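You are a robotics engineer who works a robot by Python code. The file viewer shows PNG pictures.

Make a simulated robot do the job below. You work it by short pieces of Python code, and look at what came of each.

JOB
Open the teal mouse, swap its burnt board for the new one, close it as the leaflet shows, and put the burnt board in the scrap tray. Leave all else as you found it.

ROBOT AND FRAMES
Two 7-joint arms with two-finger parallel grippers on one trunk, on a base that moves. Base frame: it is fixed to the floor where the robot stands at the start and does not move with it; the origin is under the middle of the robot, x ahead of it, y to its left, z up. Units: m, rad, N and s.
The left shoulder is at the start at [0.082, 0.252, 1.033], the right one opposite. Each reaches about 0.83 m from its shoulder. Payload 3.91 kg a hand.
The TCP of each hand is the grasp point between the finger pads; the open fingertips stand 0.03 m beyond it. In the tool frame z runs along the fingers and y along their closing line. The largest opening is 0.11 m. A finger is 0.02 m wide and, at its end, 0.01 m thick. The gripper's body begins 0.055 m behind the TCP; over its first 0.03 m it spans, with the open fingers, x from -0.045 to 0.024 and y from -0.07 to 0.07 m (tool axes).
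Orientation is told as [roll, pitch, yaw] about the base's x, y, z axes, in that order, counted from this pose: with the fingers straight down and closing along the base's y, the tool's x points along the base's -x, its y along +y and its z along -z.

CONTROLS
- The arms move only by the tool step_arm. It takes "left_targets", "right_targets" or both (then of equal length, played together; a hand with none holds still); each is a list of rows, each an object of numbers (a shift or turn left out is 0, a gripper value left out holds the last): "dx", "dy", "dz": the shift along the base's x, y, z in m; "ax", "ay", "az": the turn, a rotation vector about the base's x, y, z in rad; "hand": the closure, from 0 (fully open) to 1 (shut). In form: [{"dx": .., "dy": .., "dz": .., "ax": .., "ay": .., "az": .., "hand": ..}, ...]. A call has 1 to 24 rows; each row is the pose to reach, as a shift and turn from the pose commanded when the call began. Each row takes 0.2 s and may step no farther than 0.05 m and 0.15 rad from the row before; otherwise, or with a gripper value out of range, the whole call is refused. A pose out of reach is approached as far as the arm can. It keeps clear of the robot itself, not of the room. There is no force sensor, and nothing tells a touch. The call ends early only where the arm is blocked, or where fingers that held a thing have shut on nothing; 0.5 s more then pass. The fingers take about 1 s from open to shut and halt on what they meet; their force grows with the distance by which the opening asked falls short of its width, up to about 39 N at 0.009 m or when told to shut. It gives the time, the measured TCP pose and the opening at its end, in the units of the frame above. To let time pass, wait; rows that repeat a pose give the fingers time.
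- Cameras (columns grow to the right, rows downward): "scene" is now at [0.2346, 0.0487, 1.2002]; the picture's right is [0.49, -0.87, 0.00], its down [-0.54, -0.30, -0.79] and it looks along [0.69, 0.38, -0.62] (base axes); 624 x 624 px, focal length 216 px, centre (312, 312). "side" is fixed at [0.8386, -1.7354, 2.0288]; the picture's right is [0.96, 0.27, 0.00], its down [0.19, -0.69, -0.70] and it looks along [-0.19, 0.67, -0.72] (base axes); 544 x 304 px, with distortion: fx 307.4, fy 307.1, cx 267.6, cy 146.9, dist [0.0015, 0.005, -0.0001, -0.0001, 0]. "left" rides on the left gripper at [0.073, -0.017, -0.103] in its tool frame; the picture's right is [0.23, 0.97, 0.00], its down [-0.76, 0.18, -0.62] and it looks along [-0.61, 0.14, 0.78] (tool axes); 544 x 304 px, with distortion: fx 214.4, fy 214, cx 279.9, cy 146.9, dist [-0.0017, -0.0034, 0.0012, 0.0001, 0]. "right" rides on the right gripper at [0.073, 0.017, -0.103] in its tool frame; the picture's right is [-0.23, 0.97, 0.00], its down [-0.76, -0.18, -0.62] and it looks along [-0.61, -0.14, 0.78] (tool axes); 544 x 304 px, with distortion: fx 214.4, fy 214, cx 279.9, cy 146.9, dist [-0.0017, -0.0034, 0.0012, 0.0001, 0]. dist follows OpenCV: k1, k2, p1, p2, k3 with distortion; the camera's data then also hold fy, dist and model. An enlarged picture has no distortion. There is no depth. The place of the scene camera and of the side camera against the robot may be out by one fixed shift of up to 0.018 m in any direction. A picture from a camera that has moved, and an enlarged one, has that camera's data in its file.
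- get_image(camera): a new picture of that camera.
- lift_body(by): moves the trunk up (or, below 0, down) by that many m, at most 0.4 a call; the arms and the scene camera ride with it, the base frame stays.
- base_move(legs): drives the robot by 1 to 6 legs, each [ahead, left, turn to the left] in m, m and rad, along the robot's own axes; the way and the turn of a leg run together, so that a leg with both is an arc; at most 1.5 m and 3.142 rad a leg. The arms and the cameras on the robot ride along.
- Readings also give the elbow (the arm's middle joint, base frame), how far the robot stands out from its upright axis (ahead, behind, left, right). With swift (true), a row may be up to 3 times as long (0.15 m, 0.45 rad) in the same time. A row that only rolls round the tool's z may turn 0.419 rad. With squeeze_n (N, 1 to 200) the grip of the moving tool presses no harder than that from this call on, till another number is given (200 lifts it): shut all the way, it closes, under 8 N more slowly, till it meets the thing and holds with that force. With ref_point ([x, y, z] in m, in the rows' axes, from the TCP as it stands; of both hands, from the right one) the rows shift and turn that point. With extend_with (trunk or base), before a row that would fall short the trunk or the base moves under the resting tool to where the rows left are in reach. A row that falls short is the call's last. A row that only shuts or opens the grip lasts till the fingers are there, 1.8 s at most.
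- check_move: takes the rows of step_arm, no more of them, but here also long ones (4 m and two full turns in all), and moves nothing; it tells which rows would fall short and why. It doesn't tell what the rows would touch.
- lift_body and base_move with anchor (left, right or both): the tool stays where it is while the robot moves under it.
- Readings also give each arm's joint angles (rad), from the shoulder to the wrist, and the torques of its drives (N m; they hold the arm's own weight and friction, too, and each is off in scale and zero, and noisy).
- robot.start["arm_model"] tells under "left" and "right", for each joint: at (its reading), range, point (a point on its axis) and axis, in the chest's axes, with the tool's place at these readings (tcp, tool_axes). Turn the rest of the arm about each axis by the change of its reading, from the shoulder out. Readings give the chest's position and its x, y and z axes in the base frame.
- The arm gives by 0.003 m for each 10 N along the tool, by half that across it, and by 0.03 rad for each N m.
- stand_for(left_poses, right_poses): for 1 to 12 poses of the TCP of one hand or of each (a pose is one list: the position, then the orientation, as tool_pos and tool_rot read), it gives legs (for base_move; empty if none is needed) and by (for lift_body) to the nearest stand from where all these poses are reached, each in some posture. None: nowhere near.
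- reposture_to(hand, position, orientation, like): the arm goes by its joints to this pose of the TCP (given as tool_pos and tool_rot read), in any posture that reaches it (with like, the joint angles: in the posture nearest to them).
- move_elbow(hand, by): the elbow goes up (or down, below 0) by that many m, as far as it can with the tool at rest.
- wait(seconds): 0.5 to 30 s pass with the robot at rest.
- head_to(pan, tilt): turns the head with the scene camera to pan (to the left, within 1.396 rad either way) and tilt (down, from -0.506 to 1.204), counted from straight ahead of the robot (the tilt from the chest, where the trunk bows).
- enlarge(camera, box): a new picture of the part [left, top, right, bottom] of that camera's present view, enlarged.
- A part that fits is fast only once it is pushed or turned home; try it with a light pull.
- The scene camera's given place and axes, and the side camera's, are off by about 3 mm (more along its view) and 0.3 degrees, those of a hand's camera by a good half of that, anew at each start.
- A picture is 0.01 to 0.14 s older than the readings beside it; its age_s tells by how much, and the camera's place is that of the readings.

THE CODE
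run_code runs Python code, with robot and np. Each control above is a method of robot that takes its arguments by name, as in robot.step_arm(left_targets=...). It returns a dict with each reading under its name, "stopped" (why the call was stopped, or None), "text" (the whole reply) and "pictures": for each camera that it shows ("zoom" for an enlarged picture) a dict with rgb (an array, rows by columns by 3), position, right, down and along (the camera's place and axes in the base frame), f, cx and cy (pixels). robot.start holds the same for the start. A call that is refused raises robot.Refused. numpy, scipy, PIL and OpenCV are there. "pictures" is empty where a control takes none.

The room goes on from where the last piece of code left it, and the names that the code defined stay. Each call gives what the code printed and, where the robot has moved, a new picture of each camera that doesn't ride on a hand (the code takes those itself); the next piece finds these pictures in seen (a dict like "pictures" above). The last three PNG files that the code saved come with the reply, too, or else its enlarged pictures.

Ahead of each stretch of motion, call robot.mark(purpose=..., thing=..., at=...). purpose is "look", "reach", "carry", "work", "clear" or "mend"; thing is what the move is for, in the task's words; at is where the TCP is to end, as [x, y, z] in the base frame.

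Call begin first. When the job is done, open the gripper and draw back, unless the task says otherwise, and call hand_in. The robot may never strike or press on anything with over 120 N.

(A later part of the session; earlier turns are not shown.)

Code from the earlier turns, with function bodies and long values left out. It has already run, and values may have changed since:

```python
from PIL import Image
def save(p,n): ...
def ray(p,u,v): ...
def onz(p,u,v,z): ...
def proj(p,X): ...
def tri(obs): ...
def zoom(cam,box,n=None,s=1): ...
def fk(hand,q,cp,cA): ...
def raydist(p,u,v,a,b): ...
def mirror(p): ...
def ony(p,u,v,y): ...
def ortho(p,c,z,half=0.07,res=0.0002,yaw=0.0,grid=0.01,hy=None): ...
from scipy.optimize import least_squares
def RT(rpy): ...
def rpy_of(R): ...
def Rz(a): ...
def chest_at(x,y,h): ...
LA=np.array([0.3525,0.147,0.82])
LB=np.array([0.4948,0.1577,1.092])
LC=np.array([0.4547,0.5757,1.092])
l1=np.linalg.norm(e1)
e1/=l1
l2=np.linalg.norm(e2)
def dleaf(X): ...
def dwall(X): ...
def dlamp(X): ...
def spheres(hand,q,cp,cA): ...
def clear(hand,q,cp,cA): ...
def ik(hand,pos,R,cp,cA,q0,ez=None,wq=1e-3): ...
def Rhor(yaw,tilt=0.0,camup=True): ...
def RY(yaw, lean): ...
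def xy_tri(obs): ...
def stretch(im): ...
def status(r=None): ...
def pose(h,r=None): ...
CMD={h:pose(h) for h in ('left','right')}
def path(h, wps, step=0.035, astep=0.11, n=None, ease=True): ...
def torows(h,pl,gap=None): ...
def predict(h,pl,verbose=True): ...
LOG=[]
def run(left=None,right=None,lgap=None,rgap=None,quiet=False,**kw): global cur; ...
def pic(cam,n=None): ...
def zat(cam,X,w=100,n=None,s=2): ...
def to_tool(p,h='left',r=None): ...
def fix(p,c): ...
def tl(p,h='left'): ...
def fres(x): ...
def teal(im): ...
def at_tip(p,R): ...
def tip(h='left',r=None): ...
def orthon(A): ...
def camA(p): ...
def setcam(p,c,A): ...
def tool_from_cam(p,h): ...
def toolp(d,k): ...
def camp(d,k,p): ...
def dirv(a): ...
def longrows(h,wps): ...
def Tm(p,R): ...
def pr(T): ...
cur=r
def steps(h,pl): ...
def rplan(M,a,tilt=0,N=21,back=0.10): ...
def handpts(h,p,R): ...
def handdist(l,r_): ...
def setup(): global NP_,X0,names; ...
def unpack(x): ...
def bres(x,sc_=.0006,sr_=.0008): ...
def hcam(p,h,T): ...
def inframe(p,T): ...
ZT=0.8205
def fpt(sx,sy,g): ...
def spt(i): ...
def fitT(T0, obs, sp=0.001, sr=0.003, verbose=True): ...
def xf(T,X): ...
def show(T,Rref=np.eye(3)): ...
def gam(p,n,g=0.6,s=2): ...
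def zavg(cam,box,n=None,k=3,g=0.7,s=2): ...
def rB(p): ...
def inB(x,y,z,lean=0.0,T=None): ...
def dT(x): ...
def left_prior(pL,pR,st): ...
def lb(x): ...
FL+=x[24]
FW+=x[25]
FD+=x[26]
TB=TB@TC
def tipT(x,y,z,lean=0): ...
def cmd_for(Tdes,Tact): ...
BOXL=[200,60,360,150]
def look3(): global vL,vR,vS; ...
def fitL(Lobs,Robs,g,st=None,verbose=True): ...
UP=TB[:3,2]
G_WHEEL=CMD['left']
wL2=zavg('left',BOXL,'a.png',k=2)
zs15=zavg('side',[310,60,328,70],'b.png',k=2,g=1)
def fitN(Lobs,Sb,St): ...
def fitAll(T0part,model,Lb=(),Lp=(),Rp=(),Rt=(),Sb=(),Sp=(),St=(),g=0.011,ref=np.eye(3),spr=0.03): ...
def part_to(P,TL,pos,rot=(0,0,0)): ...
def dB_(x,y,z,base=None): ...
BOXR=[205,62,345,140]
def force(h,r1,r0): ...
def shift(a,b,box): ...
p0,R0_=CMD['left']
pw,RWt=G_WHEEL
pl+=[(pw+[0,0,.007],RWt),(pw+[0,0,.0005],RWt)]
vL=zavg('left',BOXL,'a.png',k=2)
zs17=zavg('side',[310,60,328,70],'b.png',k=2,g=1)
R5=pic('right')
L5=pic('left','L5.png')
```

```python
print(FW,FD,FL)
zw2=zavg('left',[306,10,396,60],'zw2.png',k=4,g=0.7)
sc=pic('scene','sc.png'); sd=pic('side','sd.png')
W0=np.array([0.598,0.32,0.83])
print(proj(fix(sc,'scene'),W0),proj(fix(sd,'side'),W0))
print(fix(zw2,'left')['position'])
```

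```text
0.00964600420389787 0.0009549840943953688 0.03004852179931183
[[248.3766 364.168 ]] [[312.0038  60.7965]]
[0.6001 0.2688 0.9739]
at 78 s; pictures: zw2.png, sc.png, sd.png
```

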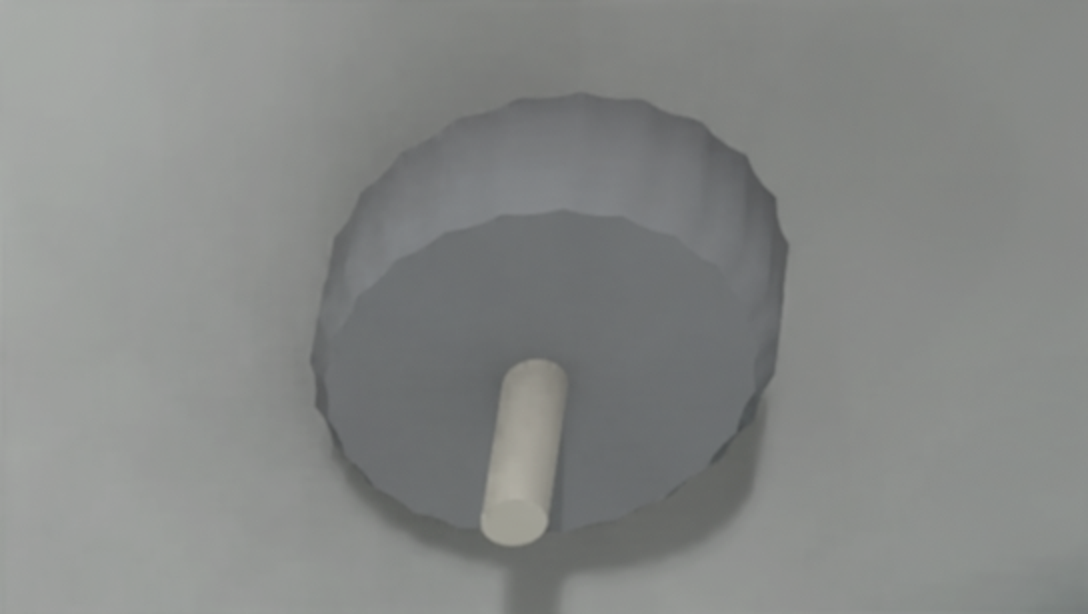

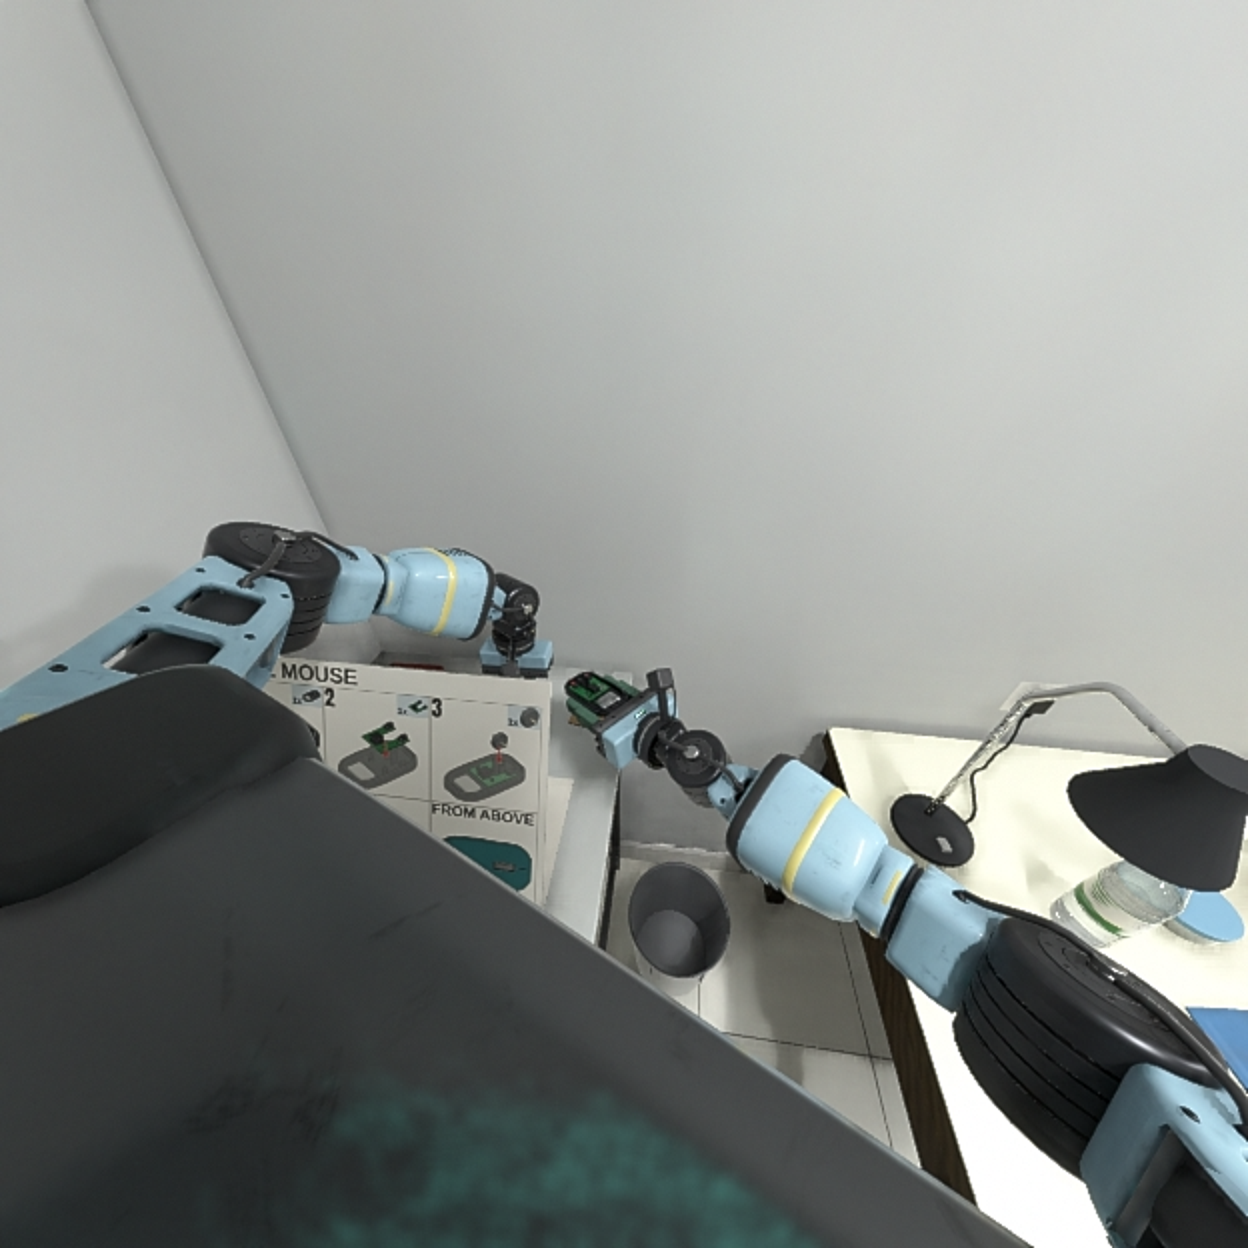

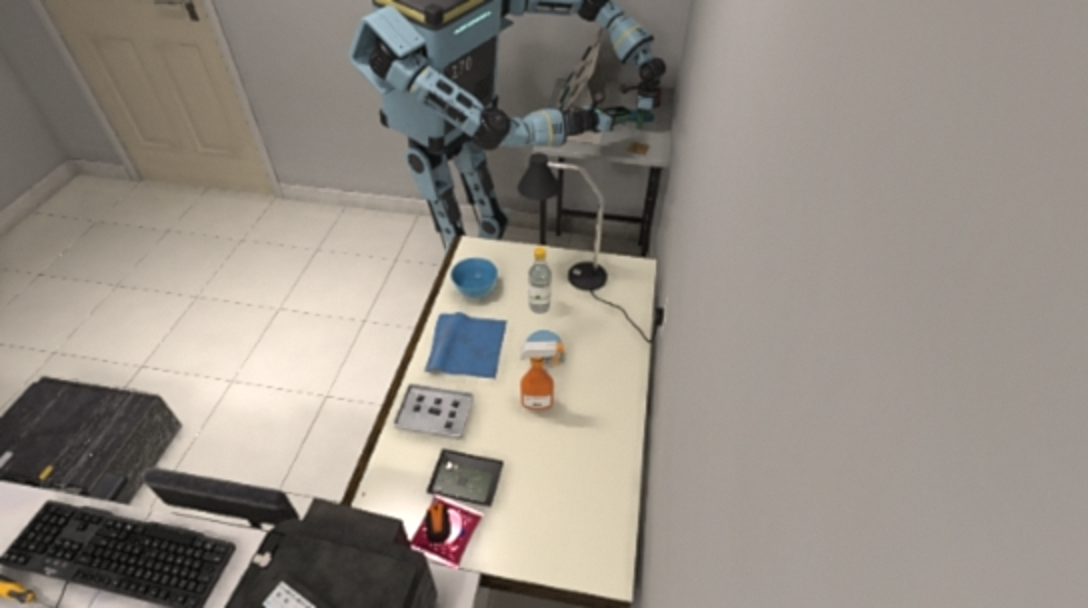

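```python
def wheelfit(p,end,root,up,lo,c0,az0,verbose=True,el0=0.82):
    def mk(x):
        n=np.array([np.cos(x[4])*np.cos(x[3]),np.cos(x[4])*np.sin(x[3]),np.sin(x[4])]); return x[:3],n
    def f(x):
        c,n=mk(x); w=x[5]; L=x[6]; Rw=x[7]; e=[]
        e+=list((proj(p,c+n*L)[0]*2-end)/1.5); 
        if root is not None: e+=list((proj(p,c+n*w)[0]*2-root)/3)
        for s,pts in ((1,up),(-1,lo)):
            for u,v in pts:
                o,d=ray(p,u/2,v/2); cc=c+s*w*n; X=o+d*((cc-o)@n)/(d@n); e.append((np.linalg.norm(X-cc)-Rw)/0.00015)
        e+=[(w-0.0035)/0.0005,(L-0.0123)/0.0003,(Rw-0.0111)/0.0002]
        e.append((c[2]-w*n[2]-Rw*np.cos(x[4])-ZT)/0.0015)
        return np.array(e)
    s=least_squares(f,np.r_[c0,az0,el0,0.0035,0.0123,0.0111],x_scale=[1e-3]*3+[.1,.1]+[1e-3]*3)
    c,n=mk(s.x)
    if verbose:
        print(s.fun.round(1)); print('c',c,'az',s.x[3],'el',s.x[4],'w,L,R',s.x[5:]*1000,'sd',np.sqrt(np.diag(np.linalg.inv(s.jac.T@s.jac))).round(4))
        print('axle low end z',(c-n*s.x[6])[2]-0.0015*np.cos(s.x[4])-ZT)
    return c,n,s.x
pw=fix(zw2,'left')
WC,WN,wx=wheelfit(pw,(514,522),(535,381),[(563,209),(500,215),(446,232),(396,261),(625,217),(680,238),(311,360),(315,405),(775,372),(752,424),(560,532)],[(583,92),(519,99),(458,119),(402,152),(360,195),(335,238),(645,101),(702,122),(748,156),(777,198),(789,246)],W0,-0.3)
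```

```text
[ 0.4  0.9  0.1  1.3  0.5  0.3 -0.5 -1.8  0.1 -0.7  1.2 -0.3  1.1 -0.5
  0.3  0.4  0.1 -0.3 -0.3 -0.3  0.7 -0.3 -0.3 -0.3 -0.   0.7 -0.4 -2.8
 -0.4 -1.2]
c [0.5976 0.3172 0.8289] az 0.04277295601978772 el 0.7783334416180622 w,L,R [ 3.3185 11.4667 11.0165] sd [0.0001 0.0004 0.0012 0.0098 0.0078 0.0001 0.0001 0.0001]
axle low end z -0.0007157798460475373
at 78 s; pictures: none, as the robot has not moved
```

```python
print([j['range'] for j in robot.start['arm_model']['left']['joints']] if 'joints' in robot.start['arm_model']['left'] else robot.start['arm_model']['left'])
print(cur['left_joint angles'],cur['left_elbow'],cur['chest position'],cur['chest axes'])
print(fk('left',cur['left_joint angles'],cur['chest position'],cur['chest axes'])[2])
```

```text
{'at': [2.39826, 0.74892, -1.27653, 1.61617, -1.35909, 2.00992, -2.19946], 'range': [[-1.15192, 2.96706], [-0.40143, 2.56563], [-2.56563, 2.56563], [0.03491, 2.51327], [-2.86234, 2.86234], [-2.00713, 2.00713], [-3.00197, 3.00197]], 'point': [[0.02, 0.182, 0.0], [0.02, 0.252, 0.0], [0.0695, 0.32, 0.0538], [0.1918, 0.4576, 0.1997], [0.2271, 0.4051, 0.2808], [0.2698, 0.2524, 0.4168], [0.3005, 0.2524, 0.3711]], 'axis': [[0.0, -1.0, 0.0], [-0.7362, 0.0, 0.6767], [-0.4957, -0.6808, -0.5393], [0.8382, -0.2125, -0.5022], [-0.2046, 0.7311, -0.6508], [0.6703, 0.5892, 0.4511], [-0.5586, 0.0005, 0.8294]], 'slides': [False, False, False, False, False, False, False], 'tcp': [0.3759, 0.2523, 0.2592], 'tool_axes': [[-0.8294, -0.0015, -0.5586], [-0.001, 1.0, -0.0012], [0.5586, -0.0005, -0.8294]]}
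[1.569, 0.902, -2.066, 1.154, -1.321, 1.079, -2.545] [0.4348, 0.3963, 1.2195] [0.0573, -0.0108, 1.2633] [[0.9497, -0.2869, -0.1258], [0.2892, 0.9573, 0.0], [0.1205, -0.0364, 0.992]]
[[0.1289 0.1577 1.2608]
 [0.1492 0.2247 1.2608]
 [0.2306 0.282  1.2529]
 [0.4338 0.3944 1.2177]
 [0.5229 0.3783 1.1688]
 [0.6758 0.2925 1.0553]
 [0.6703 0.292  1.0006]]
at 78 s; pictures: none, as the robot has not moved
```

```python
cp,cA=cur['chest position'],cur['chest axes']; q0=np.array(cur['left_joint angles'])
def wpose(c,yaw,lean,off=(-0.005,0,0.025)):
    R=RY(yaw,lean); return (np.array(c)-R@np.array(off),R)
for lean in (-0.1,0,0.1,0.2,0.3):
    p,R=wpose(WC+[0,0,0.0015],0.043,lean)
    for ez in (None,1.4):
        q,e=ik('left',p,R,cp,cA,q0,ez); 
        q,e=ik('left',p,R,cp,cA,q); print('pick',lean,ez,np.round(clear('left',q,cp,cA),3),round(e,4),q.round(2))
p,R=wpose(WC,0.043,0.2); qp,e=ik('left',p,R,cp,cA,q0)
res=[]
for x in (0.58,0.62,0.66,0.70):
  for y in (0.25,0.30):
    for yaw in (-1.5,-1.2,-0.9,-0.6,0,0.6,0.9,1.2,1.5):
        q=qp.copy(); 
        for t in (0.33,0.66,1):
            p,R=wpose(WC+(np.array([x,y,ZT+0.012])-WC)*t,yaw*t,0.2+0.7*t)
            q,e=ik('left',p,R,cp,cA,q)
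        c=clear('left',q,cp,cA)
        print(x,y,yaw,np.round(c[:2],3),round(e,4),q.round(2))
```

```text
pick -0.1 None [-0.028  0.1    0.616] 0.0 [ 1.59  1.18 -2.11  1.63 -1.76  0.87 -2.26]
pick -0.1 1.4 [-0.013  0.128  0.616] 0.0 [ 1.88  1.06 -2.56  1.63 -1.62  0.68 -2.22]
pick 0 None [-0.012  0.112  0.616] 0.0 [ 1.6   1.13 -2.12  1.54 -1.6   0.93 -2.38]
pick 0 1.4 [0.001 0.125 0.616] 0.0 [ 1.87  1.01 -2.56  1.54 -1.4   0.74 -2.4 ]
pick 0.1 None [-0.001  0.112  0.617] 0.0 [ 1.59  1.08 -2.12  1.44 -1.46  1.01 -2.49]
pick 0.1 1.4 [0.016 0.112 0.617] 0.0 [ 1.85  0.95 -2.56  1.44 -1.21  0.82 -2.55]
pick 0.2 None [0.01  0.09  0.618] 0.0 [ 1.57  1.03 -2.1   1.33 -1.34  1.1  -2.59]
pick 0.2 1.4 [0.028 0.09  0.618] 0.0 [ 1.82  0.9  -2.56  1.33 -1.04  0.91 -2.68]
pick 0.3 None [0.021 0.069 0.618] 0.0 [ 1.54  0.97 -2.08  1.2  -1.24  1.21 -2.68]
pick 0.3 1.4 [0.038 0.069 0.618] 0.0 [ 1.77  0.83 -2.56  1.2  -0.9   1.02 -2.79]
0.58 0.25 -1.5 [-0.036  0.162] 0.0522 [ 1.68  0.4  -2.57  1.52 -1.74  1.44 -3.  ]
0.58 0.25 -1.2 [-0.01   0.139] 0.0521 [ 1.62  0.45 -2.43  1.34 -1.57  1.54 -3.  ]
0.58 0.25 -0.9 [0.002 0.103] 0.0457 [ 1.45  0.54 -2.07  1.12 -1.57  1.74 -3.  ]
0.58 0.25 -0.6 [-0.015  0.057] 0.0349 [ 1.31  0.56 -1.78  0.88 -1.57  1.87 -3.  ]
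0.58 0.25 0 [-0.029  0.005] 0.0167 [ 1.2   0.44 -1.4   0.3  -1.55  1.97 -3.  ]
0.58 0.25 0.6 [-0.028  0.012] 0.0041 [ 1.21  0.53 -1.86  0.19 -0.71  1.86 -2.7 ]
0.58 0.25 0.9 [-0.03   0.038] 0.0 [ 1.22  0.8  -1.82  0.63 -0.56  1.58 -2.4 ]
0.58 0.25 1.2 [-0.027  0.078] 0.0 [ 1.22  0.99 -1.82  0.94 -0.44  1.27 -2.21]
0.58 0.25 1.5 [-0.04   0.103] 0.0 [ 1.2   1.15 -1.83  1.2  -0.32  0.96 -2.09]
0.58 0.3 -1.5 [-0.035  0.159] 0.0549 [ 1.67  0.52 -2.57  1.56 -1.85  1.45 -3.  ]
0.58 0.3 -1.2 [-0.01   0.137] 0.0553 [ 1.68  0.5  -2.57  1.4  -1.58  1.43 -3.  ]
0.58 0.3 -0.9 [0.006 0.105] 0.052 [ 1.5   0.63 -2.18  1.19 -1.57  1.67 -3.  ]
0.58 0.3 -0.6 [-0.01   0.059] 0.0426 [ 1.33  0.66 -1.84  0.96 -1.57  1.82 -3.  ]
0.58 0.3 0 [-0.025  0.006] 0.0226 [ 1.18  0.57 -1.39  0.42 -1.56  1.96 -3.  ]
0.58 0.3 0.6 [-0.025  0.016] 0.0124 [ 1.21  0.6  -1.94  0.19 -0.65  1.86 -2.77]
0.58 0.3 0.9 [-0.032  0.033] 0.0 [ 1.17  0.73 -1.79  0.33 -0.58  1.75 -2.54]
0.58 0.3 1.2 [-0.027  0.073] 0.0 [ 1.18  1.   -1.81  0.78 -0.42  1.41 -2.3 ]
0.58 0.3 1.5 [-0.04   0.098] 0.0 [ 1.17  1.17 -1.83  1.07 -0.29  1.09 -2.17]
0.62 0.25 -1.5 [-0.025  0.136] 0.0708 [ 1.67  0.39 -2.57  1.43 -1.78  1.41 -3.  ]
0.62 0.25 -1.2 [-0.     0.115] 0.072 [ 1.63  0.41 -2.48  1.26 -1.57  1.48 -3.  ]
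0.62 0.25 -0.9 [0.01  0.086] 0.0675 [ 1.47  0.5  -2.12  1.04 -1.57  1.69 -3.  ]
0.62 0.25 -0.6 [-0.005  0.042] 0.0586 [ 1.35  0.52 -1.82  0.8  -1.57  1.82 -3.  ]
0.62 0.25 0 [-0.021 -0.004] 0.0438 [ 1.24  0.44 -1.41  0.28 -1.57  1.92 -3.  ]
0.62 0.25 0.6 [-0.025  0.002] 0.0304 [ 1.24  0.53 -1.81  0.19 -0.76  1.81 -2.67]
0.62 0.25 0.9 [-0.026  0.014] 0.0137 [ 1.19  0.59 -1.73  0.19 -0.64  1.75 -2.49]
0.62 0.25 1.2 [-0.035  0.038] 0.0 [ 1.18  0.81 -1.73  0.57 -0.47  1.47 -2.25]
0.62 0.25 1.5 [-0.034  0.071] 0.0 [ 1.18  1.03 -1.76  0.97 -0.34  1.08 -2.07]
0.62 0.3 -1.5 [-0.023  0.132] 0.0729 [ 1.67  0.5  -2.57  1.47 -1.88  1.41 -3.  ]
0.62 0.3 -1.2 [0.001 0.112] 0.0742 [ 1.67  0.48 -2.57  1.32 -1.61  1.41 -3.  ]
0.62 0.3 -0.9 [0.015 0.087] 0.0726 [ 1.52  0.58 -2.23  1.11 -1.57  1.62 -3.  ]
0.62 0.3 -0.6 [0.    0.043] 0.0651 [ 1.37  0.62 -1.89  0.88 -1.57  1.77 -3.  ]
0.62 0.3 0 [-0.018 -0.004] 0.0488 [ 1.23  0.55 -1.42  0.37 -1.57  1.9  -3.  ]
0.62 0.3 0.6 [-0.021  0.006] 0.0383 [ 1.24  0.6  -1.86  0.19 -0.74  1.81 -2.74]
0.62 0.3 0.9 [-0.026  0.02 ] 0.0237 [ 1.18  0.66 -1.7   0.19 -0.68  1.76 -2.55]
0.62 0.3 1.2 [-0.031  0.037] 0.0031 [ 1.13  0.7  -1.67  0.19 -0.5   1.69 -2.38]
0.62 0.3 1.5 [-0.033  0.066] 0.0 [ 1.14  1.03 -1.74  0.81 -0.32  1.23 -2.15]
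0.66 0.25 -1.5 [-0.014  0.11 ] 0.0894 [ 1.66  0.38 -2.57  1.35 -1.82  1.37 -3.  ]
0.66 0.25 -1.2 [0.009 0.092] 0.0919 [ 1.65  0.37 -2.54  1.18 -1.57  1.4  -3.  ]
0.66 0.25 -0.9 [0.017 0.072] 0.0897 [ 1.5   0.47 -2.17  0.96 -1.57  1.63 -3.  ]
0.66 0.25 -0.6 [0.005 0.031] 0.0829 [ 1.38  0.49 -1.87  0.74 -1.57  1.76 -3.  ]
0.66 0.25 0 [-0.011 -0.012] 0.071 [ 1.28  0.43 -1.43  0.27 -1.57  1.85 -3.  ]
0.66 0.25 0.6 [-0.017 -0.006] 0.0569 [ 1.27  0.53 -1.8   0.19 -0.78  1.74 -2.65]
0.66 0.25 0.9 [-0.022  0.004] 0.0394 [ 1.23  0.58 -1.72  0.19 -0.65  1.68 -2.46]
0.66 0.25 1.2 [-0.024  0.018] 0.0162 [ 1.17  0.62 -1.62  0.19 -0.56  1.6  -2.3 ]
0.66 0.25 1.5 [-0.035  0.031] 0.0 [ 1.15  0.86 -1.66  0.63 -0.39  1.26 -2.08]
0.66 0.3 -1.5 [-0.011  0.106] 0.0909 [ 1.66  0.49 -2.57  1.39 -1.91  1.37 -3.  ]
0.66 0.3 -1.2 [0.011 0.088] 0.0935 [ 1.66  0.46 -2.57  1.23 -1.64  1.37 -3.  ]
0.66 0.3 -0.9 [0.023 0.072] 0.0938 [ 1.54  0.54 -2.27  1.03 -1.57  1.56 -3.  ]
0.66 0.3 -0.6 [0.009 0.03 ] 0.0883 [ 1.4   0.58 -1.93  0.8  -1.57  1.71 -3.  ]
0.66 0.3 0 [-0.009 -0.012] 0.0754 [ 1.27  0.53 -1.45  0.34 -1.57  1.84 -3.  ]
0.66 0.3 0.6 [-0.014 -0.003] 0.0645 [ 1.27  0.59 -1.86  0.19 -0.75  1.74 -2.72]
0.66 0.3 0.9 [-0.019  0.01 ] 0.0489 [ 1.22  0.65 -1.72  0.19 -0.67  1.69 -2.52]
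0.66 0.3 1.2 [-0.029  0.026] 0.0274 [ 1.16  0.69 -1.61  0.19 -0.58  1.62 -2.35]
0.66 0.3 1.5 [-0.033  0.027] 0.0011 [ 1.1   0.72 -1.55  0.19 -0.46  1.54 -2.2 ]
0.7 0.25 -1.5 [-0.003  0.086] 0.1081 [ 1.65  0.37 -2.57  1.27 -1.87  1.32 -3.  ]
0.7 0.25 -1.2 [0.017 0.07 ] 0.112 [ 1.64  0.35 -2.57  1.11 -1.59  1.34 -3.  ]
0.7 0.25 -0.9 [0.023 0.056] 0.1123 [ 1.52  0.43 -2.22  0.9  -1.57  1.55 -3.  ]
0.7 0.25 -0.6 [0.013 0.021] 0.1077 [ 1.41  0.46 -1.91  0.68 -1.57  1.69 -3.  ]
0.7 0.25 0 [-0.002 -0.018] 0.0983 [ 1.31  0.43 -1.45  0.26 -1.57  1.78 -3.  ]
0.7 0.25 0.6 [-0.009 -0.013] 0.0836 [ 1.3   0.53 -1.78  0.19 -0.82  1.67 -2.63]
0.7 0.25 0.9 [-0.016 -0.003] 0.0653 [ 1.26  0.58 -1.72  0.19 -0.66  1.61 -2.44]
0.7 0.25 1.2 [-0.022  0.006] 0.0414 [ 1.21  0.61 -1.63  0.19 -0.57  1.53 -2.27]
0.7 0.25 1.5 [-0.025  0.003] 0.0132 [ 1.16  0.64 -1.57  0.19 -0.47  1.44 -2.12]
0.7 0.3 -1.5 [0.    0.081] 0.1089 [ 1.64  0.47 -2.57  1.29 -1.95  1.31 -3.  ]
0.7 0.3 -1.2 [0.019 0.065] 0.113 [ 1.64  0.44 -2.57  1.15 -1.68  1.33 -3.  ]
0.7 0.3 -0.9 [0.029 0.053] 0.1154 [ 1.55  0.5  -2.32  0.96 -1.57  1.49 -3.  ]
0.7 0.3 -0.6 [0.017 0.02 ] 0.1121 [ 1.43  0.54 -1.98  0.74 -1.57  1.65 -3.  ]
0.7 0.3 0 [-0.001 -0.019] 0.1023 [ 1.3   0.52 -1.47  0.32 -1.57  1.77 -3.  ]
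0.7 0.3 0.6 [-0.006 -0.01 ] 0.0908 [ 1.3   0.59 -1.84  0.19 -0.78  1.67 -2.7 ]
0.7 0.3 0.9 [-0.012  0.002] 0.0745 [ 1.25  0.64 -1.72  0.19 -0.69  1.62 -2.49]
0.7 0.3 1.2 [-0.022  0.011] 0.052 [ 1.2   0.68 -1.62  0.19 -0.59  1.54 -2.31]
0.7 0.3 1.5 [-0.031  0.008] 0.0249 [ 1.14  0.71 -1.55  0.19 -0.48  1.46 -2.16]
at 78 s; pictures: none, as the robot has not moved
```

```python
def best(p,R,qs,cp=cp,cA=cA):
    q,e=ik('left',p,R,cp,cA,qs,1.4); q,e=ik('left',p,R,cp,cA,q); return q,e,clear('left',q,cp,cA)
p,R=wpose(WC,0.043,0.1); qp,e,c=best(p,R,q0)
for x in (0.58,0.61,0.64,0.67):
  for y in (0.21,0.28):
    for yaw in (0.3,0.7,1.1,1.5):
        s=''
        for lean in (0.5,0.6,0.7,0.8):
            q,e,c=best(*wpose([x,y,ZT+0.012],yaw,lean),qp)
            s+=' | %.3f %.3f %s'%(c[0],c[1],'X' if e>0.001 else ' ')
        print(x,y,yaw,s)
```

```text
0.58 0.21 0.3  | 0.046 0.059   | 0.046 0.041   | 0.029 0.024   | -0.003 0.008  
0.58 0.21 0.7  | 0.035 0.075   | 0.039 0.059   | 0.036 0.045   | 0.019 0.032  
0.58 0.21 1.1  | 0.017 0.103   | 0.018 0.093   | 0.020 0.084   | 0.018 0.075  
0.58 0.21 1.5  | -0.008 0.120   | -0.009 0.118   | -0.014 0.117   | -0.016 0.115  
0.58 0.28 0.3  | 0.044 0.053   | 0.042 0.034   | 0.022 0.017   | -0.027 0.003 X
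0.58 0.28 0.7  | 0.032 0.068   | 0.035 0.053   | 0.029 0.039   | 0.004 0.025  
0.58 0.28 1.1  | 0.012 0.096   | 0.014 0.086   | 0.015 0.077   | 0.011 0.069  
0.58 0.28 1.5  | -0.012 0.113   | -0.015 0.112   | -0.019 0.110   | -0.020 0.109  
0.61 0.21 0.3  | 0.052 0.029   | 0.032 0.011   | -0.022 -0.004 X | -0.023 -0.003 X
0.61 0.21 0.7  | 0.049 0.045   | 0.043 0.029   | 0.022 0.015   | -0.028 0.003  
0.61 0.21 1.1  | 0.034 0.073   | 0.035 0.063   | 0.032 0.054   | 0.022 0.045  
0.61 0.21 1.5  | 0.012 0.090   | 0.008 0.088   | 0.005 0.087   | 0.004 0.086  
0.61 0.28 0.3  | 0.047 0.023   | 0.024 0.005   | -0.020 -0.005 X | -0.021 -0.004 X
0.61 0.28 0.7  | 0.045 0.038   | 0.033 0.023   | 0.004 0.009   | -0.023 0.007 X
0.61 0.28 1.1  | 0.031 0.067   | 0.030 0.057   | 0.023 0.047   | 0.005 0.039  
0.61 0.28 1.5  | 0.007 0.083   | 0.004 0.082   | 0.002 0.080   | -0.002 0.079  
0.64 0.21 0.3  | 0.031 -0.001   | -0.014 -0.011 X | -0.015 -0.010 X | -0.016 -0.009 X
0.64 0.21 0.7  | 0.045 0.015   | 0.021 -0.000   | -0.020 -0.006 X | -0.022 -0.004 X
0.64 0.21 1.1  | 0.048 0.043   | 0.042 0.033   | 0.025 0.024   | 0.001 0.015  
0.64 0.21 1.5  | 0.029 0.060   | 0.026 0.058   | 0.023 0.057   | 0.018 0.056  
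0.64 0.28 0.3  | 0.022 -0.007   | -0.012 -0.012 X | -0.013 -0.011 X | -0.015 -0.010 X
0.64 0.28 0.7  | 0.035 0.008   | -0.015 -0.005 X | -0.017 -0.003 X | -0.019 0.000 X
0.64 0.28 1.1  | 0.043 0.037   | 0.030 0.027   | 0.005 0.017   | -0.024 0.016 X
0.64 0.28 1.5  | 0.025 0.053   | 0.023 0.052   | 0.017 0.050   | 0.009 0.049  
0.67 0.21 0.3  | -0.006 -0.015 X | -0.007 -0.015 X | -0.008 -0.015 X | -0.010 -0.014 X
0.67 0.21 0.7  | -0.009 -0.014   | -0.012 -0.013 X | -0.014 -0.011 X | -0.016 -0.009 X
0.67 0.21 1.1  | 0.043 0.013   | 0.023 0.003   | -0.021 -0.003 X | -0.024 0.002 X
0.67 0.21 1.5  | 0.045 0.030   | 0.040 0.029   | 0.031 0.027   | 0.018 0.026  
0.67 0.28 0.3  | -0.005 -0.017 X | -0.006 -0.017 X | -0.007 -0.016 X | -0.008 -0.015 X
0.67 0.28 0.7  | -0.008 -0.013 X | -0.009 -0.011 X | -0.011 -0.008 X | -0.013 -0.006 X
0.67 0.28 1.1  | 0.029 0.007   | -0.014 -0.001 X | -0.017 0.004 X | -0.019 0.009 X
0.67 0.28 1.5  | 0.040 0.024   | 0.032 0.022   | 0.019 0.021   | -0.004 0.019
at 78 s; pictures: none, as the robot has not moved
```

```python
pL=fix(L5,'left')
for u,v in [(812,120),(770,138),(745,165),(727,205),(705,260),(690,330),(885,135)]:
    print((u,v),onz(pL,u/2,v/2,ZT).round(4))
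for u,v in [(316,88),(289,262),(110,203)]:
    print('stand',(u,v),onz(pL,u/2,v/2,ZT+0.004).round(4))
basepts=np.array([xf(TB,np.array(a)/1000) for a in [(50,0,10),(45,20,10),(45,-20,10),(25,30,10),(25,-30,10),(10,45,10),(-20,50,10)]])
print(basepts.round(3))
def dbase(p,R):
    X=(basepts-p)@R; lo=np.array([-0.045,-0.072,-0.13]); hi=np.array([0.03,0.072,-0.055])
    d=np.linalg.norm(np.maximum(np.maximum(lo-X,X-hi),0),axis=1).min()
    d2=np.linalg.norm(X-np.array([.08,-.018,-.112]),axis=1).min()-0.028
    return round(min(d,d2),3)
for x,y in ((0.63,0.26),(0.64,0.27),(0.645,0.28),(0.65,0.28),(0.655,0.285)):
    for yaw in (1.35,1.5,1.6):
        P1=wpose([x,y,ZT+0.012],yaw,0.73); q,e,c=best(*P1,qp)
        P2=at_tip([x,y,ZT+0.016],RY(yaw-np.pi/2,0.05)); q2,e2,c2=best(*P2,qp)
        print(x,y,yaw,np.round(c[:2],3),round(e,4),round(q[3],2),dbase(*P1),'| face',np.round(c2[:2],3),round(e2,4),q2[6].round(2),dbase(*P2),round(handdist(P2,CMD['right']),3))
```

```text
(812, 120) [0.597  0.3628 0.8205]
(770, 138) [0.607  0.3527 0.8205]
(745, 165) [0.6181 0.3497 0.8205]
(727, 205) [0.6335 0.3518 0.8205]
(705, 260) [0.6571 0.3561 0.8205]
(690, 330) [0.6911 0.3682 0.8205]
(885, 135) [0.5922 0.3903 0.8205]
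stand (316, 88) [0.6426 0.206  0.8245]
stand (289, 262) [0.7108 0.1997 0.8245]
stand (110, 203) [0.7064 0.1388 0.8245]
[[0.62  0.175 0.964]
 [0.601 0.182 0.965]
 [0.634 0.159 0.964]
 [0.581 0.172 0.969]
 [0.63  0.137 0.968]
 [0.561 0.169 0.972]
 [0.54  0.147 0.978]]
0.63 0.26 1.35 [0.021 0.053] 0.0 0.91 0.089 | face [0.039 0.089] 0.0 -2.73 0.01 0.035
Traceback (most recent call last):
  File "code90", line 15, in <module>
    P1=wpose([x,y,ZT+0.012],yaw,0.73); q,e,c=best(*P1,qp)
                                             ~~~~^^^^^^^^
  File "code89", line 2, in best
    q,e=ik('left',p,R,cp,cA,qs,1.4); q,e=ik('left',p,R,cp,cA,q); return q,e,clear('left',q,cp,cA)
                                                                            ~~~~~^^^^^^^^^^^^^^^^
  File "code11", line 29, in clear
    return (dleaf(s[:,:3])-s[:,3]).min(),(dwall(s[:,:3])-s[:,3]).min(),(dlamp(s[:,:3])-s[:,3]).min()
            ~~~~~^^^^^^^^^
  File "code11", line 12, in dleaf
    X=np.atleast_2d(X)-LA; a=np.clip(X@e1,0,l1); b=np.clip(X@e2,0,l2)
                                                           ~^~~
ValueError: matmul: Input operand 1 does not have enough dimensions (has 0, gufunc core with signature (n?,k),(k,m?)->(n?,m?) requires 1)
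at 78 s; pictures: none, as the robot has not moved
```

```python
import linecache
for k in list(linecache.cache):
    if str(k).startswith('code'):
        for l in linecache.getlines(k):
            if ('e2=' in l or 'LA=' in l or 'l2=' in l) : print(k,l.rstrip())
print(LA,e1,l1,l2)
```

```text
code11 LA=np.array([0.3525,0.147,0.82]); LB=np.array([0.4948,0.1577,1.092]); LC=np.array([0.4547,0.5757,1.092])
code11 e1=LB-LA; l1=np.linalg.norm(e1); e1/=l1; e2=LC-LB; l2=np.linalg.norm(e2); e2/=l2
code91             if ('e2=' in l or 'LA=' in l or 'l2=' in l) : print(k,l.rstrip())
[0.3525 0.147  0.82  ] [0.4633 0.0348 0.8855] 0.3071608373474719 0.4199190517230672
at 78 s; pictures: none, as the robot has not moved
```

```python
e2=(LC-LB)/l2; print(LB,LC,e2)
def scan():
  for x,y in ((0.63,0.26),(0.64,0.27),(0.645,0.28),(0.65,0.28),(0.655,0.285)):
    for yaw in (1.35,1.5,1.6):
        P1=wpose([x,y,ZT+0.012],yaw,0.73); q,e,c=best(*P1,qp)
        P2=at_tip([x,y,ZT+0.016],RY(yaw-np.pi/2,0.05)); q2,er,c2=best(*P2,qp)
        print(x,y,yaw,np.round(c[:2],3),round(e,4),round(q[3],2),dbase(*P1),'| face',np.round(c2[:2],3),round(er,4),q2[6].round(2),dbase(*P2),round(handdist(P2,CMD['right']),3))
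scan()
P1_=wpose(WC+[0,0,0.0015],0.043,0.1); print('pick',dbase(*P1_),handdist(P1_,CMD['right']))
# smallest leaflet clearance met so far at rest
cl=[(round(clear('left',a['left_joint angles'],a['chest position'],a['chest axes'])[0],3),round(a['left_joint angles'][2],2)) for a in LOG]; print(cl)
```

```text
[0.4948 0.1577 1.092 ] [0.4547 0.5757 1.092 ] [-0.0955  0.9954  0.    ]
0.63 0.26 1.35 [0.021 0.053] 0.0 0.91 0.089 | face [0.039 0.089] 0.0 -2.73 0.01 0.035
0.63 0.26 1.5 [0.013 0.062] 0.0 1.05 0.091 | face [0.04  0.088] 0.0 -2.59 0.008 0.037
0.63 0.26 1.6 [0.007 0.069] 0.0 1.13 0.091 | face [0.04  0.088] 0.0 -2.5 0.009 0.03
0.64 0.27 1.35 [0.02  0.042] 0.0 0.81 0.102 | face [0.045 0.078] 0.0 -2.8 0.022 0.049
0.64 0.27 1.5 [0.017 0.051] 0.0 0.96 0.103 | face [0.045 0.077] 0.0 -2.66 0.021 0.047
0.64 0.27 1.6 [0.01  0.058] 0.0 1.05 0.104 | face [0.045 0.077] 0.0 -2.57 0.023 0.04
0.645 0.28 1.35 [0.017 0.036] 0.0 0.73 0.112 | face [0.047 0.072] 0.0 -2.84 0.033 0.058
0.645 0.28 1.5 [0.017 0.045] 0.0 0.9 0.114 | face [0.047 0.071] 0.0 -2.7 0.032 0.057
0.645 0.28 1.6 [0.012 0.052] 0.0 0.99 0.115 | face [0.047 0.071] 0.0 -2.61 0.033 0.05
0.65 0.28 1.35 [0.013 0.031] 0.0 0.68 0.114 | face [0.049 0.068] 0.0 -2.86 0.034 0.063
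0.65 0.28 1.5 [0.017 0.04 ] 0.0 0.86 0.116 | face [0.049 0.066] 0.0 -2.72 0.034 0.058
0.65 0.28 1.6 [0.014 0.047] 0.0 0.96 0.117 | face [0.049 0.066] 0.0 -2.63 0.034 0.051
0.655 0.285 1.35 [0.007 0.026] 0.0 0.59 0.121 | face [0.051 0.062] 0.0 -2.9 0.041 0.07
0.655 0.285 1.5 [0.017 0.035] 0.0 0.8 0.122 | face [0.051 0.061] 0.0 -2.76 0.041 0.064
0.655 0.285 1.6 [0.016 0.041] 0.0 0.91 0.123 | face [0.051 0.06 ] 0.0 -2.66 0.04 0.057
pick 0.063 0.06602356514890544
[(np.float64(0.079), -2.11), (np.float64(0.027), -2.16), (np.float64(0.024), -2.16), (np.float64(0.03), -2.14), (np.float64(0.055), -1.99), (np.float64(0.055), -1.99), (np.float64(0.055), -1.99), (np.float64(0.057), -1.98), (np.float64(0.026), -2.01), (np.float64(0.026), -2.01), (np.float64(0.067), -2.02), (np.float64(0.06), -2.02), (np.float64(0.06), -2.02), (np.float64(0.062), -2.02), (np.float64(0.036), -2.04), (np.float64(0.036), -2.04), (np.float64(0.048), -2.0), (np.float64(0.048), -2.0), (np.float64(0.048), -2.0), (np.float64(0.048), -2.0), (np.float64(0.033), -2.04), (np.float64(0.018), -2.01), (np.float64(0.041), -2.07), (np.float64(0.038), -2.07), (np.float64(0.039), -2.07), (np.float64(0.051), -2.04), (np.float64(0.05), -2.05), (np.float64(0.049), -2.05), (np.float64(0.049), -2.05), (np.float64(0.048), -2.05), (np.float64(0.046), -2.05), (np.float64(0.046), -2.05), (np.float64(0.047), -2.04), (np.float64(0.048), -2.07), (np.float64(0.046), -2.07), (np.float64(0.047), -2.07), (np.float64(0.047), -2.07), (np.float64(0.047), -2.07), (np.float64(0.047), -2.07), (np.float64(0.047), -2.06), (np.float64(0.047), -2.06), (np.float64(0.038), -2.07)]
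at 78 s; pictures: none, as the robot has not moved
```

```python
PICK=wpose(WC+[0,0,0.0015],0.043,0.1)
robot.mark(purpose='mend',thing='mouse wheel',at=[float(a) for a in PICK[0]])
r=robot.move_elbow(hand='left',by=0.09); cur=r; LOG.append({k:v for k,v in r.items() if k!='pictures'})
print(r['text']); print(clear('left',r['left_joint angles'],r['chest position'],r['chest axes']))
```

```text
time: 79.1
left_tool_pos: [0.6579, 0.2912, 0.8661]
left_tool_rot: [0.0, 0.099, 0.12]
left_finger_gap: 0.0188
left_joint angles: [1.772, 0.787, -2.508, 1.155, -0.99, 0.902, -2.637]
left_joint torques: [23.78, -0.78, 5.33, -3.9, -0.03, 0.09, -0.18]
left_elbow: [0.4513, 0.3664, 1.255]
left hand out of reach, approached as far as the arm can: row 1
right_tool_pos: [0.5865, 0.1271, 0.9618]
right_tool_rot: [0.031, 1.37, -2.162]
right_finger_gap: 0.0592
right_joint angles: [1.094, -0.171, -1.552, 1.016, -0.979, 0.002, -1.173]
right_joint torques: [14.72, -7.75, 5.65, 8.88, -0.09, -0.25, 0.08]
right_elbow: [0.2845, -0.2501, 1.0753]
trunk travel left (down, up): [-0.513, 0.001]
robot x, y, heading: [0.0723, -0.012, -0.295]
stands out: [0.535, 0.28, 0.552, 0.316]
chest position: [0.0572, -0.0109, 1.2634]
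chest axes: [[0.9497, -0.2869, -0.1254], [0.2892, 0.9573, 0.0], [0.12, -0.0363, 0.9921]]
head pan, tilt: [0.508, 0.668]
(np.float64(0.05352814073951386), np.float64(0.05269689543865024), np.float64(0.5925488722958401))
at 79 s; pictures: scene, side
```

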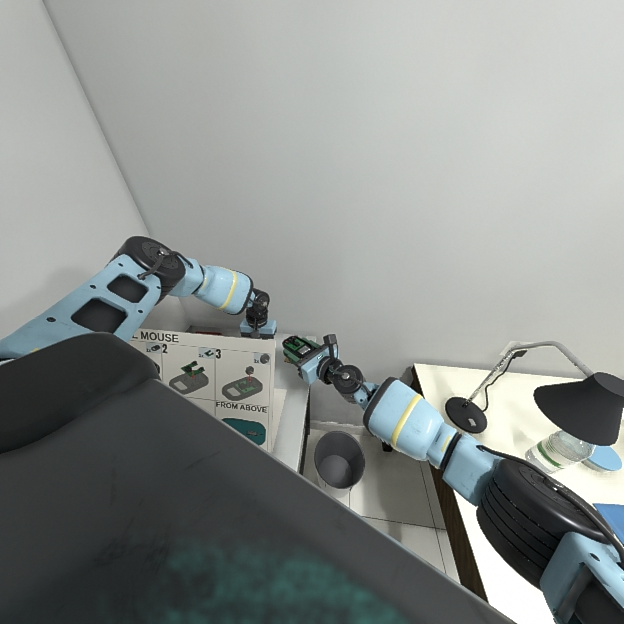

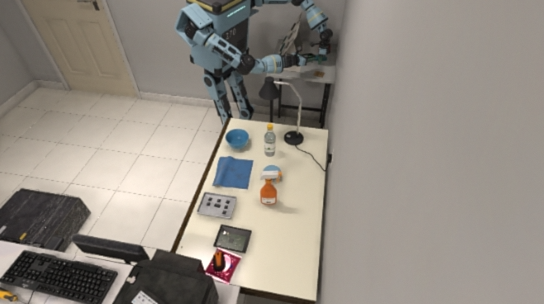

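```python
PICK=wpose(WC+[0,0,0.0015],0.043,0.12)
hov=PICK[0]+[0,0,0.026]
pl=path('left',[(np.array([0.635,0.299,0.886]),None),(hov,PICK[1])],step=0.02)
predict('left',pl)
robot.mark(purpose='mend',thing='mouse wheel',at=[float(a) for a in PICK[0]])
r=run(left=pl,lgap=0.034)
L6=pic('left','L6.png'); u,v=proj(fix(L6,'left'),WC)[0]; print(u,v)
zw3=zavg('left',[u-45,v-25,u+45,v+25],'zw3.png',k=3)
```

```text
left rows 5 min clear [0.027 0.059 0.594] err 0.0 q end [ 1.92  0.98 -2.56  1.47 -1.2   0.89 -2.55] elbow [0.417 0.423 1.28 ]
left pos [0.5956 0.3156 0.8812] err mm [-0.  -1.5 -0.6] rot [-0.002, 0.117, 0.043] rerr [-0.002 -0.003  0.   ] gap 0.0335 
   q [1.813, 1.056, -2.36, 1.482, -1.335, 0.984, -2.506] elbow [0.4071, 0.4374, 1.2603] clear [0.02  0.109 0.612] 
   tau [20.49, -1.31, 6.86, -2.2, 0.01, 0.09, -0.15] chest [0.0576, -0.0109, 1.2632]
["left joints allow a turn about the tool's z of: [0.524, -5.411]"]
278.13047285286393 104.71320455330641
at 81 s; pictures: scene, side, L6.png, zw3.png
```

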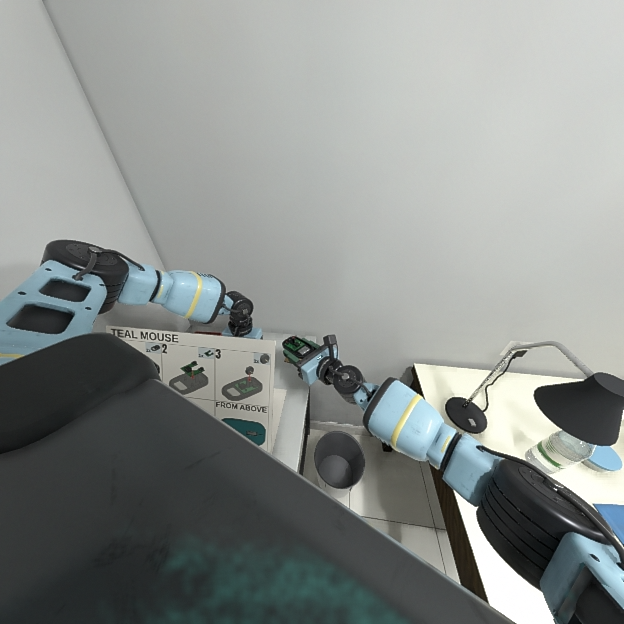

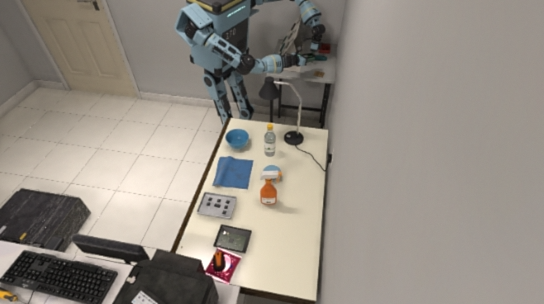

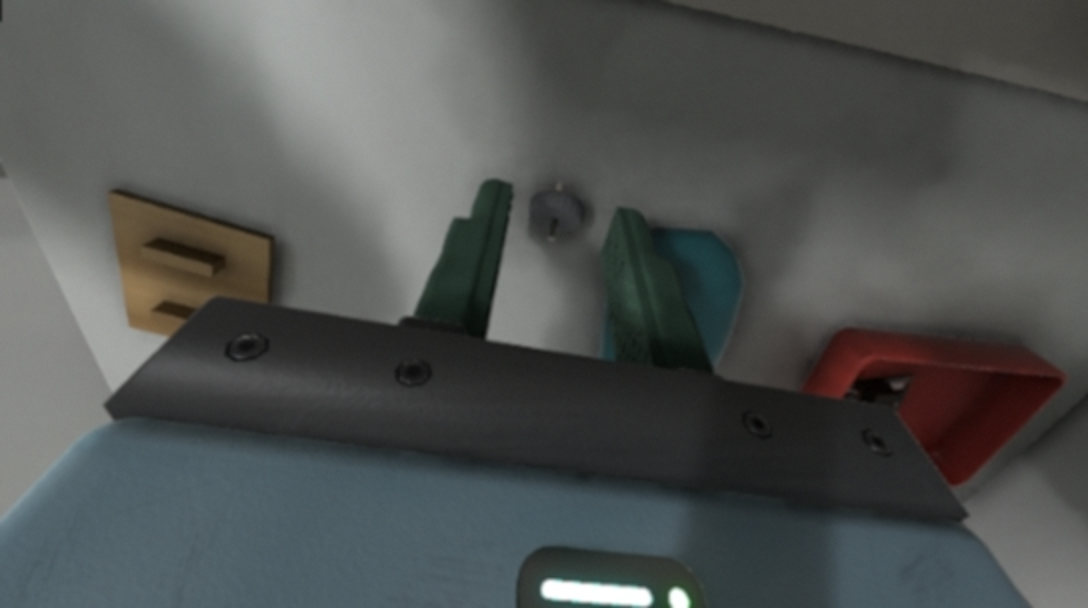

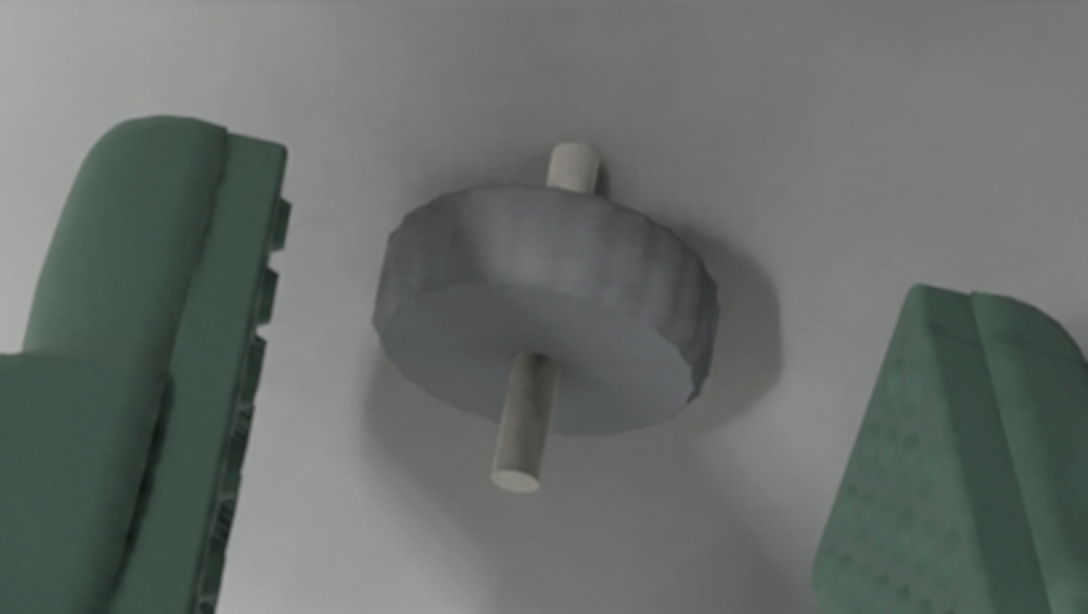

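```python
pw3=fix(zw3,'left')
E1,rr=tri([(pw,514/2,522/2),(pw3,515/2,481/2)]); print(E1,rr)
E0,rr=tri([(pw,535/2,381/2),(pw3,537/2,363/2)]); print(E0,rr)
def wheelfit2(views,x0):
    def mk(x):
        return x[:3],np.array([np.cos(x[4])*np.cos(x[3]),np.cos(x[4])*np.sin(x[3]),np.sin(x[4])])
    def f(x):
        c0,n=mk(x); w,L,Rw=x[5:8]; e=[]
        for i,(p,ends,up,lo) in enumerate(views):
            c=c0+(x[8:11] if i else 0)
            for s,u,v in ends: e+=list((proj(p,c+s*n*L)[0]*2-[u,v])/1.5)
            a=np.cross(n,[0,0,1]); a/=np.linalg.norm(a); b=np.cross(n,a); t=np.linspace(0,2*np.pi,361)
            for s,pts in ((1,up),(-1,lo)):
                C=proj(p,c+s*w*n+Rw*(np.outer(np.cos(t),a)+np.outer(np.sin(t),b)))*2
                for uv in pts:
                    k=np.argmin(np.linalg.norm(C[:-1]-uv,axis=1)); d=C[k+1]-C[k]; d/=np.linalg.norm(d); m=np.array(uv)-C[k]; e.append((d[0]*m[1]-d[1]*m[0])/2.5)
        e+=[(w-0.0033)/0.0005,(L-0.012)/0.001,(Rw-0.011)/0.0002]+list(x[8:11]/0.0005)
        return np.array(e)
    s=least_squares(f,np.r_[x0,0,0,0],x_scale=[1e-3]*3+[.1,.1]+[1e-3]*6)
    print(s.fun.round(1)); print(s.x.round(4)); return (*mk(s.x),s.x)
WC2,WN2,wx2=wheelfit2([(pw3,[(1,515,481),(-1,576,154)],[(373,320),(440,287),(530,285),(620,314),(690,402),(600,435),(470,413),(400,368)],[(500,184),(420,207),(389,235),(610,198),(680,239),(717,285)]),
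 (pw,[(1,514,522)],[(563,209),(500,215),(446,232),(396,261),(625,217),(680,238),(311,360),(315,405),(775,372),(752,424),(560,532)],[(583,92),(519,99),(458,119),(402,152),(360,195),(335,238),(645,101),(702,122),(748,156),(777,198),(789,246)])],wx)
print('table from wheel',WC2[2]-wx2[5]*WN2[2]-wx2[7]*np.cos(wx2[4]))
zs18=zavg('side',[275,0,345,60],'zs18.png',k=3)
sp=spheres('left',cur['left_joint angles'],cur['chest position'],cur['chest axes'])
print((dleaf(sp[:,:3])-sp[:,3]).round(3))
from PIL import ImageDraw
im=Image.open('zs18.png'); d=ImageDraw.Draw(im); ps=fix(zs18,'side')
for s in sp:
    u,v=proj(ps,s[:3])[0]*2; rr=s[3]*ps['f']*2/((s[:3]-ps['position'])@ps['along']); d.ellipse([u-rr,v-rr,u+rr,v+rr],outline='red')
d.line([tuple(a) for a in proj(ps,np.array([LA,LB,LC]))*2],fill='yellow'); im.save('zs18b.png')
```

```text
[0.6058 0.317  0.8393] [0.0003, 0.0003]
[0.6    0.3169 0.833 ] [0.0004, 0.0004]
[ 0.8 -1.6 -1.6  1.5  1.  -0.1  0.9 -1.3 -1.3  1.7  1.3 -1.8  0.8 -1.9
  1.   1.9 -0.9  0.2 -0.9  2.7  0.3 -0.1 -0.8 -2.1  0.1 -0.6  2.   0.3
  1.7 -0.8 -0.8 -0.1 -0.4 -0.6 -0.3  0.2  1.9 -0.8 -0.7 -0.5 -0.1  0.8
  0.2 -0.3 -0.3 -0.7 -0.2 -1.6]
[ 0.5979  0.3172  0.83    0.0218  0.7848  0.0034  0.0117  0.0109 -0.0004
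 -0.0001 -0.0008]
table from wheel 0.8198925868238804
[0.087 0.066 0.027 0.02  0.024 0.042 0.062 0.085 0.112 0.12  0.155 0.191
 0.233 0.279 0.056 0.14  0.136 0.113 0.167]
at 81 s; pictures: zs18.png, zs18b.png
```

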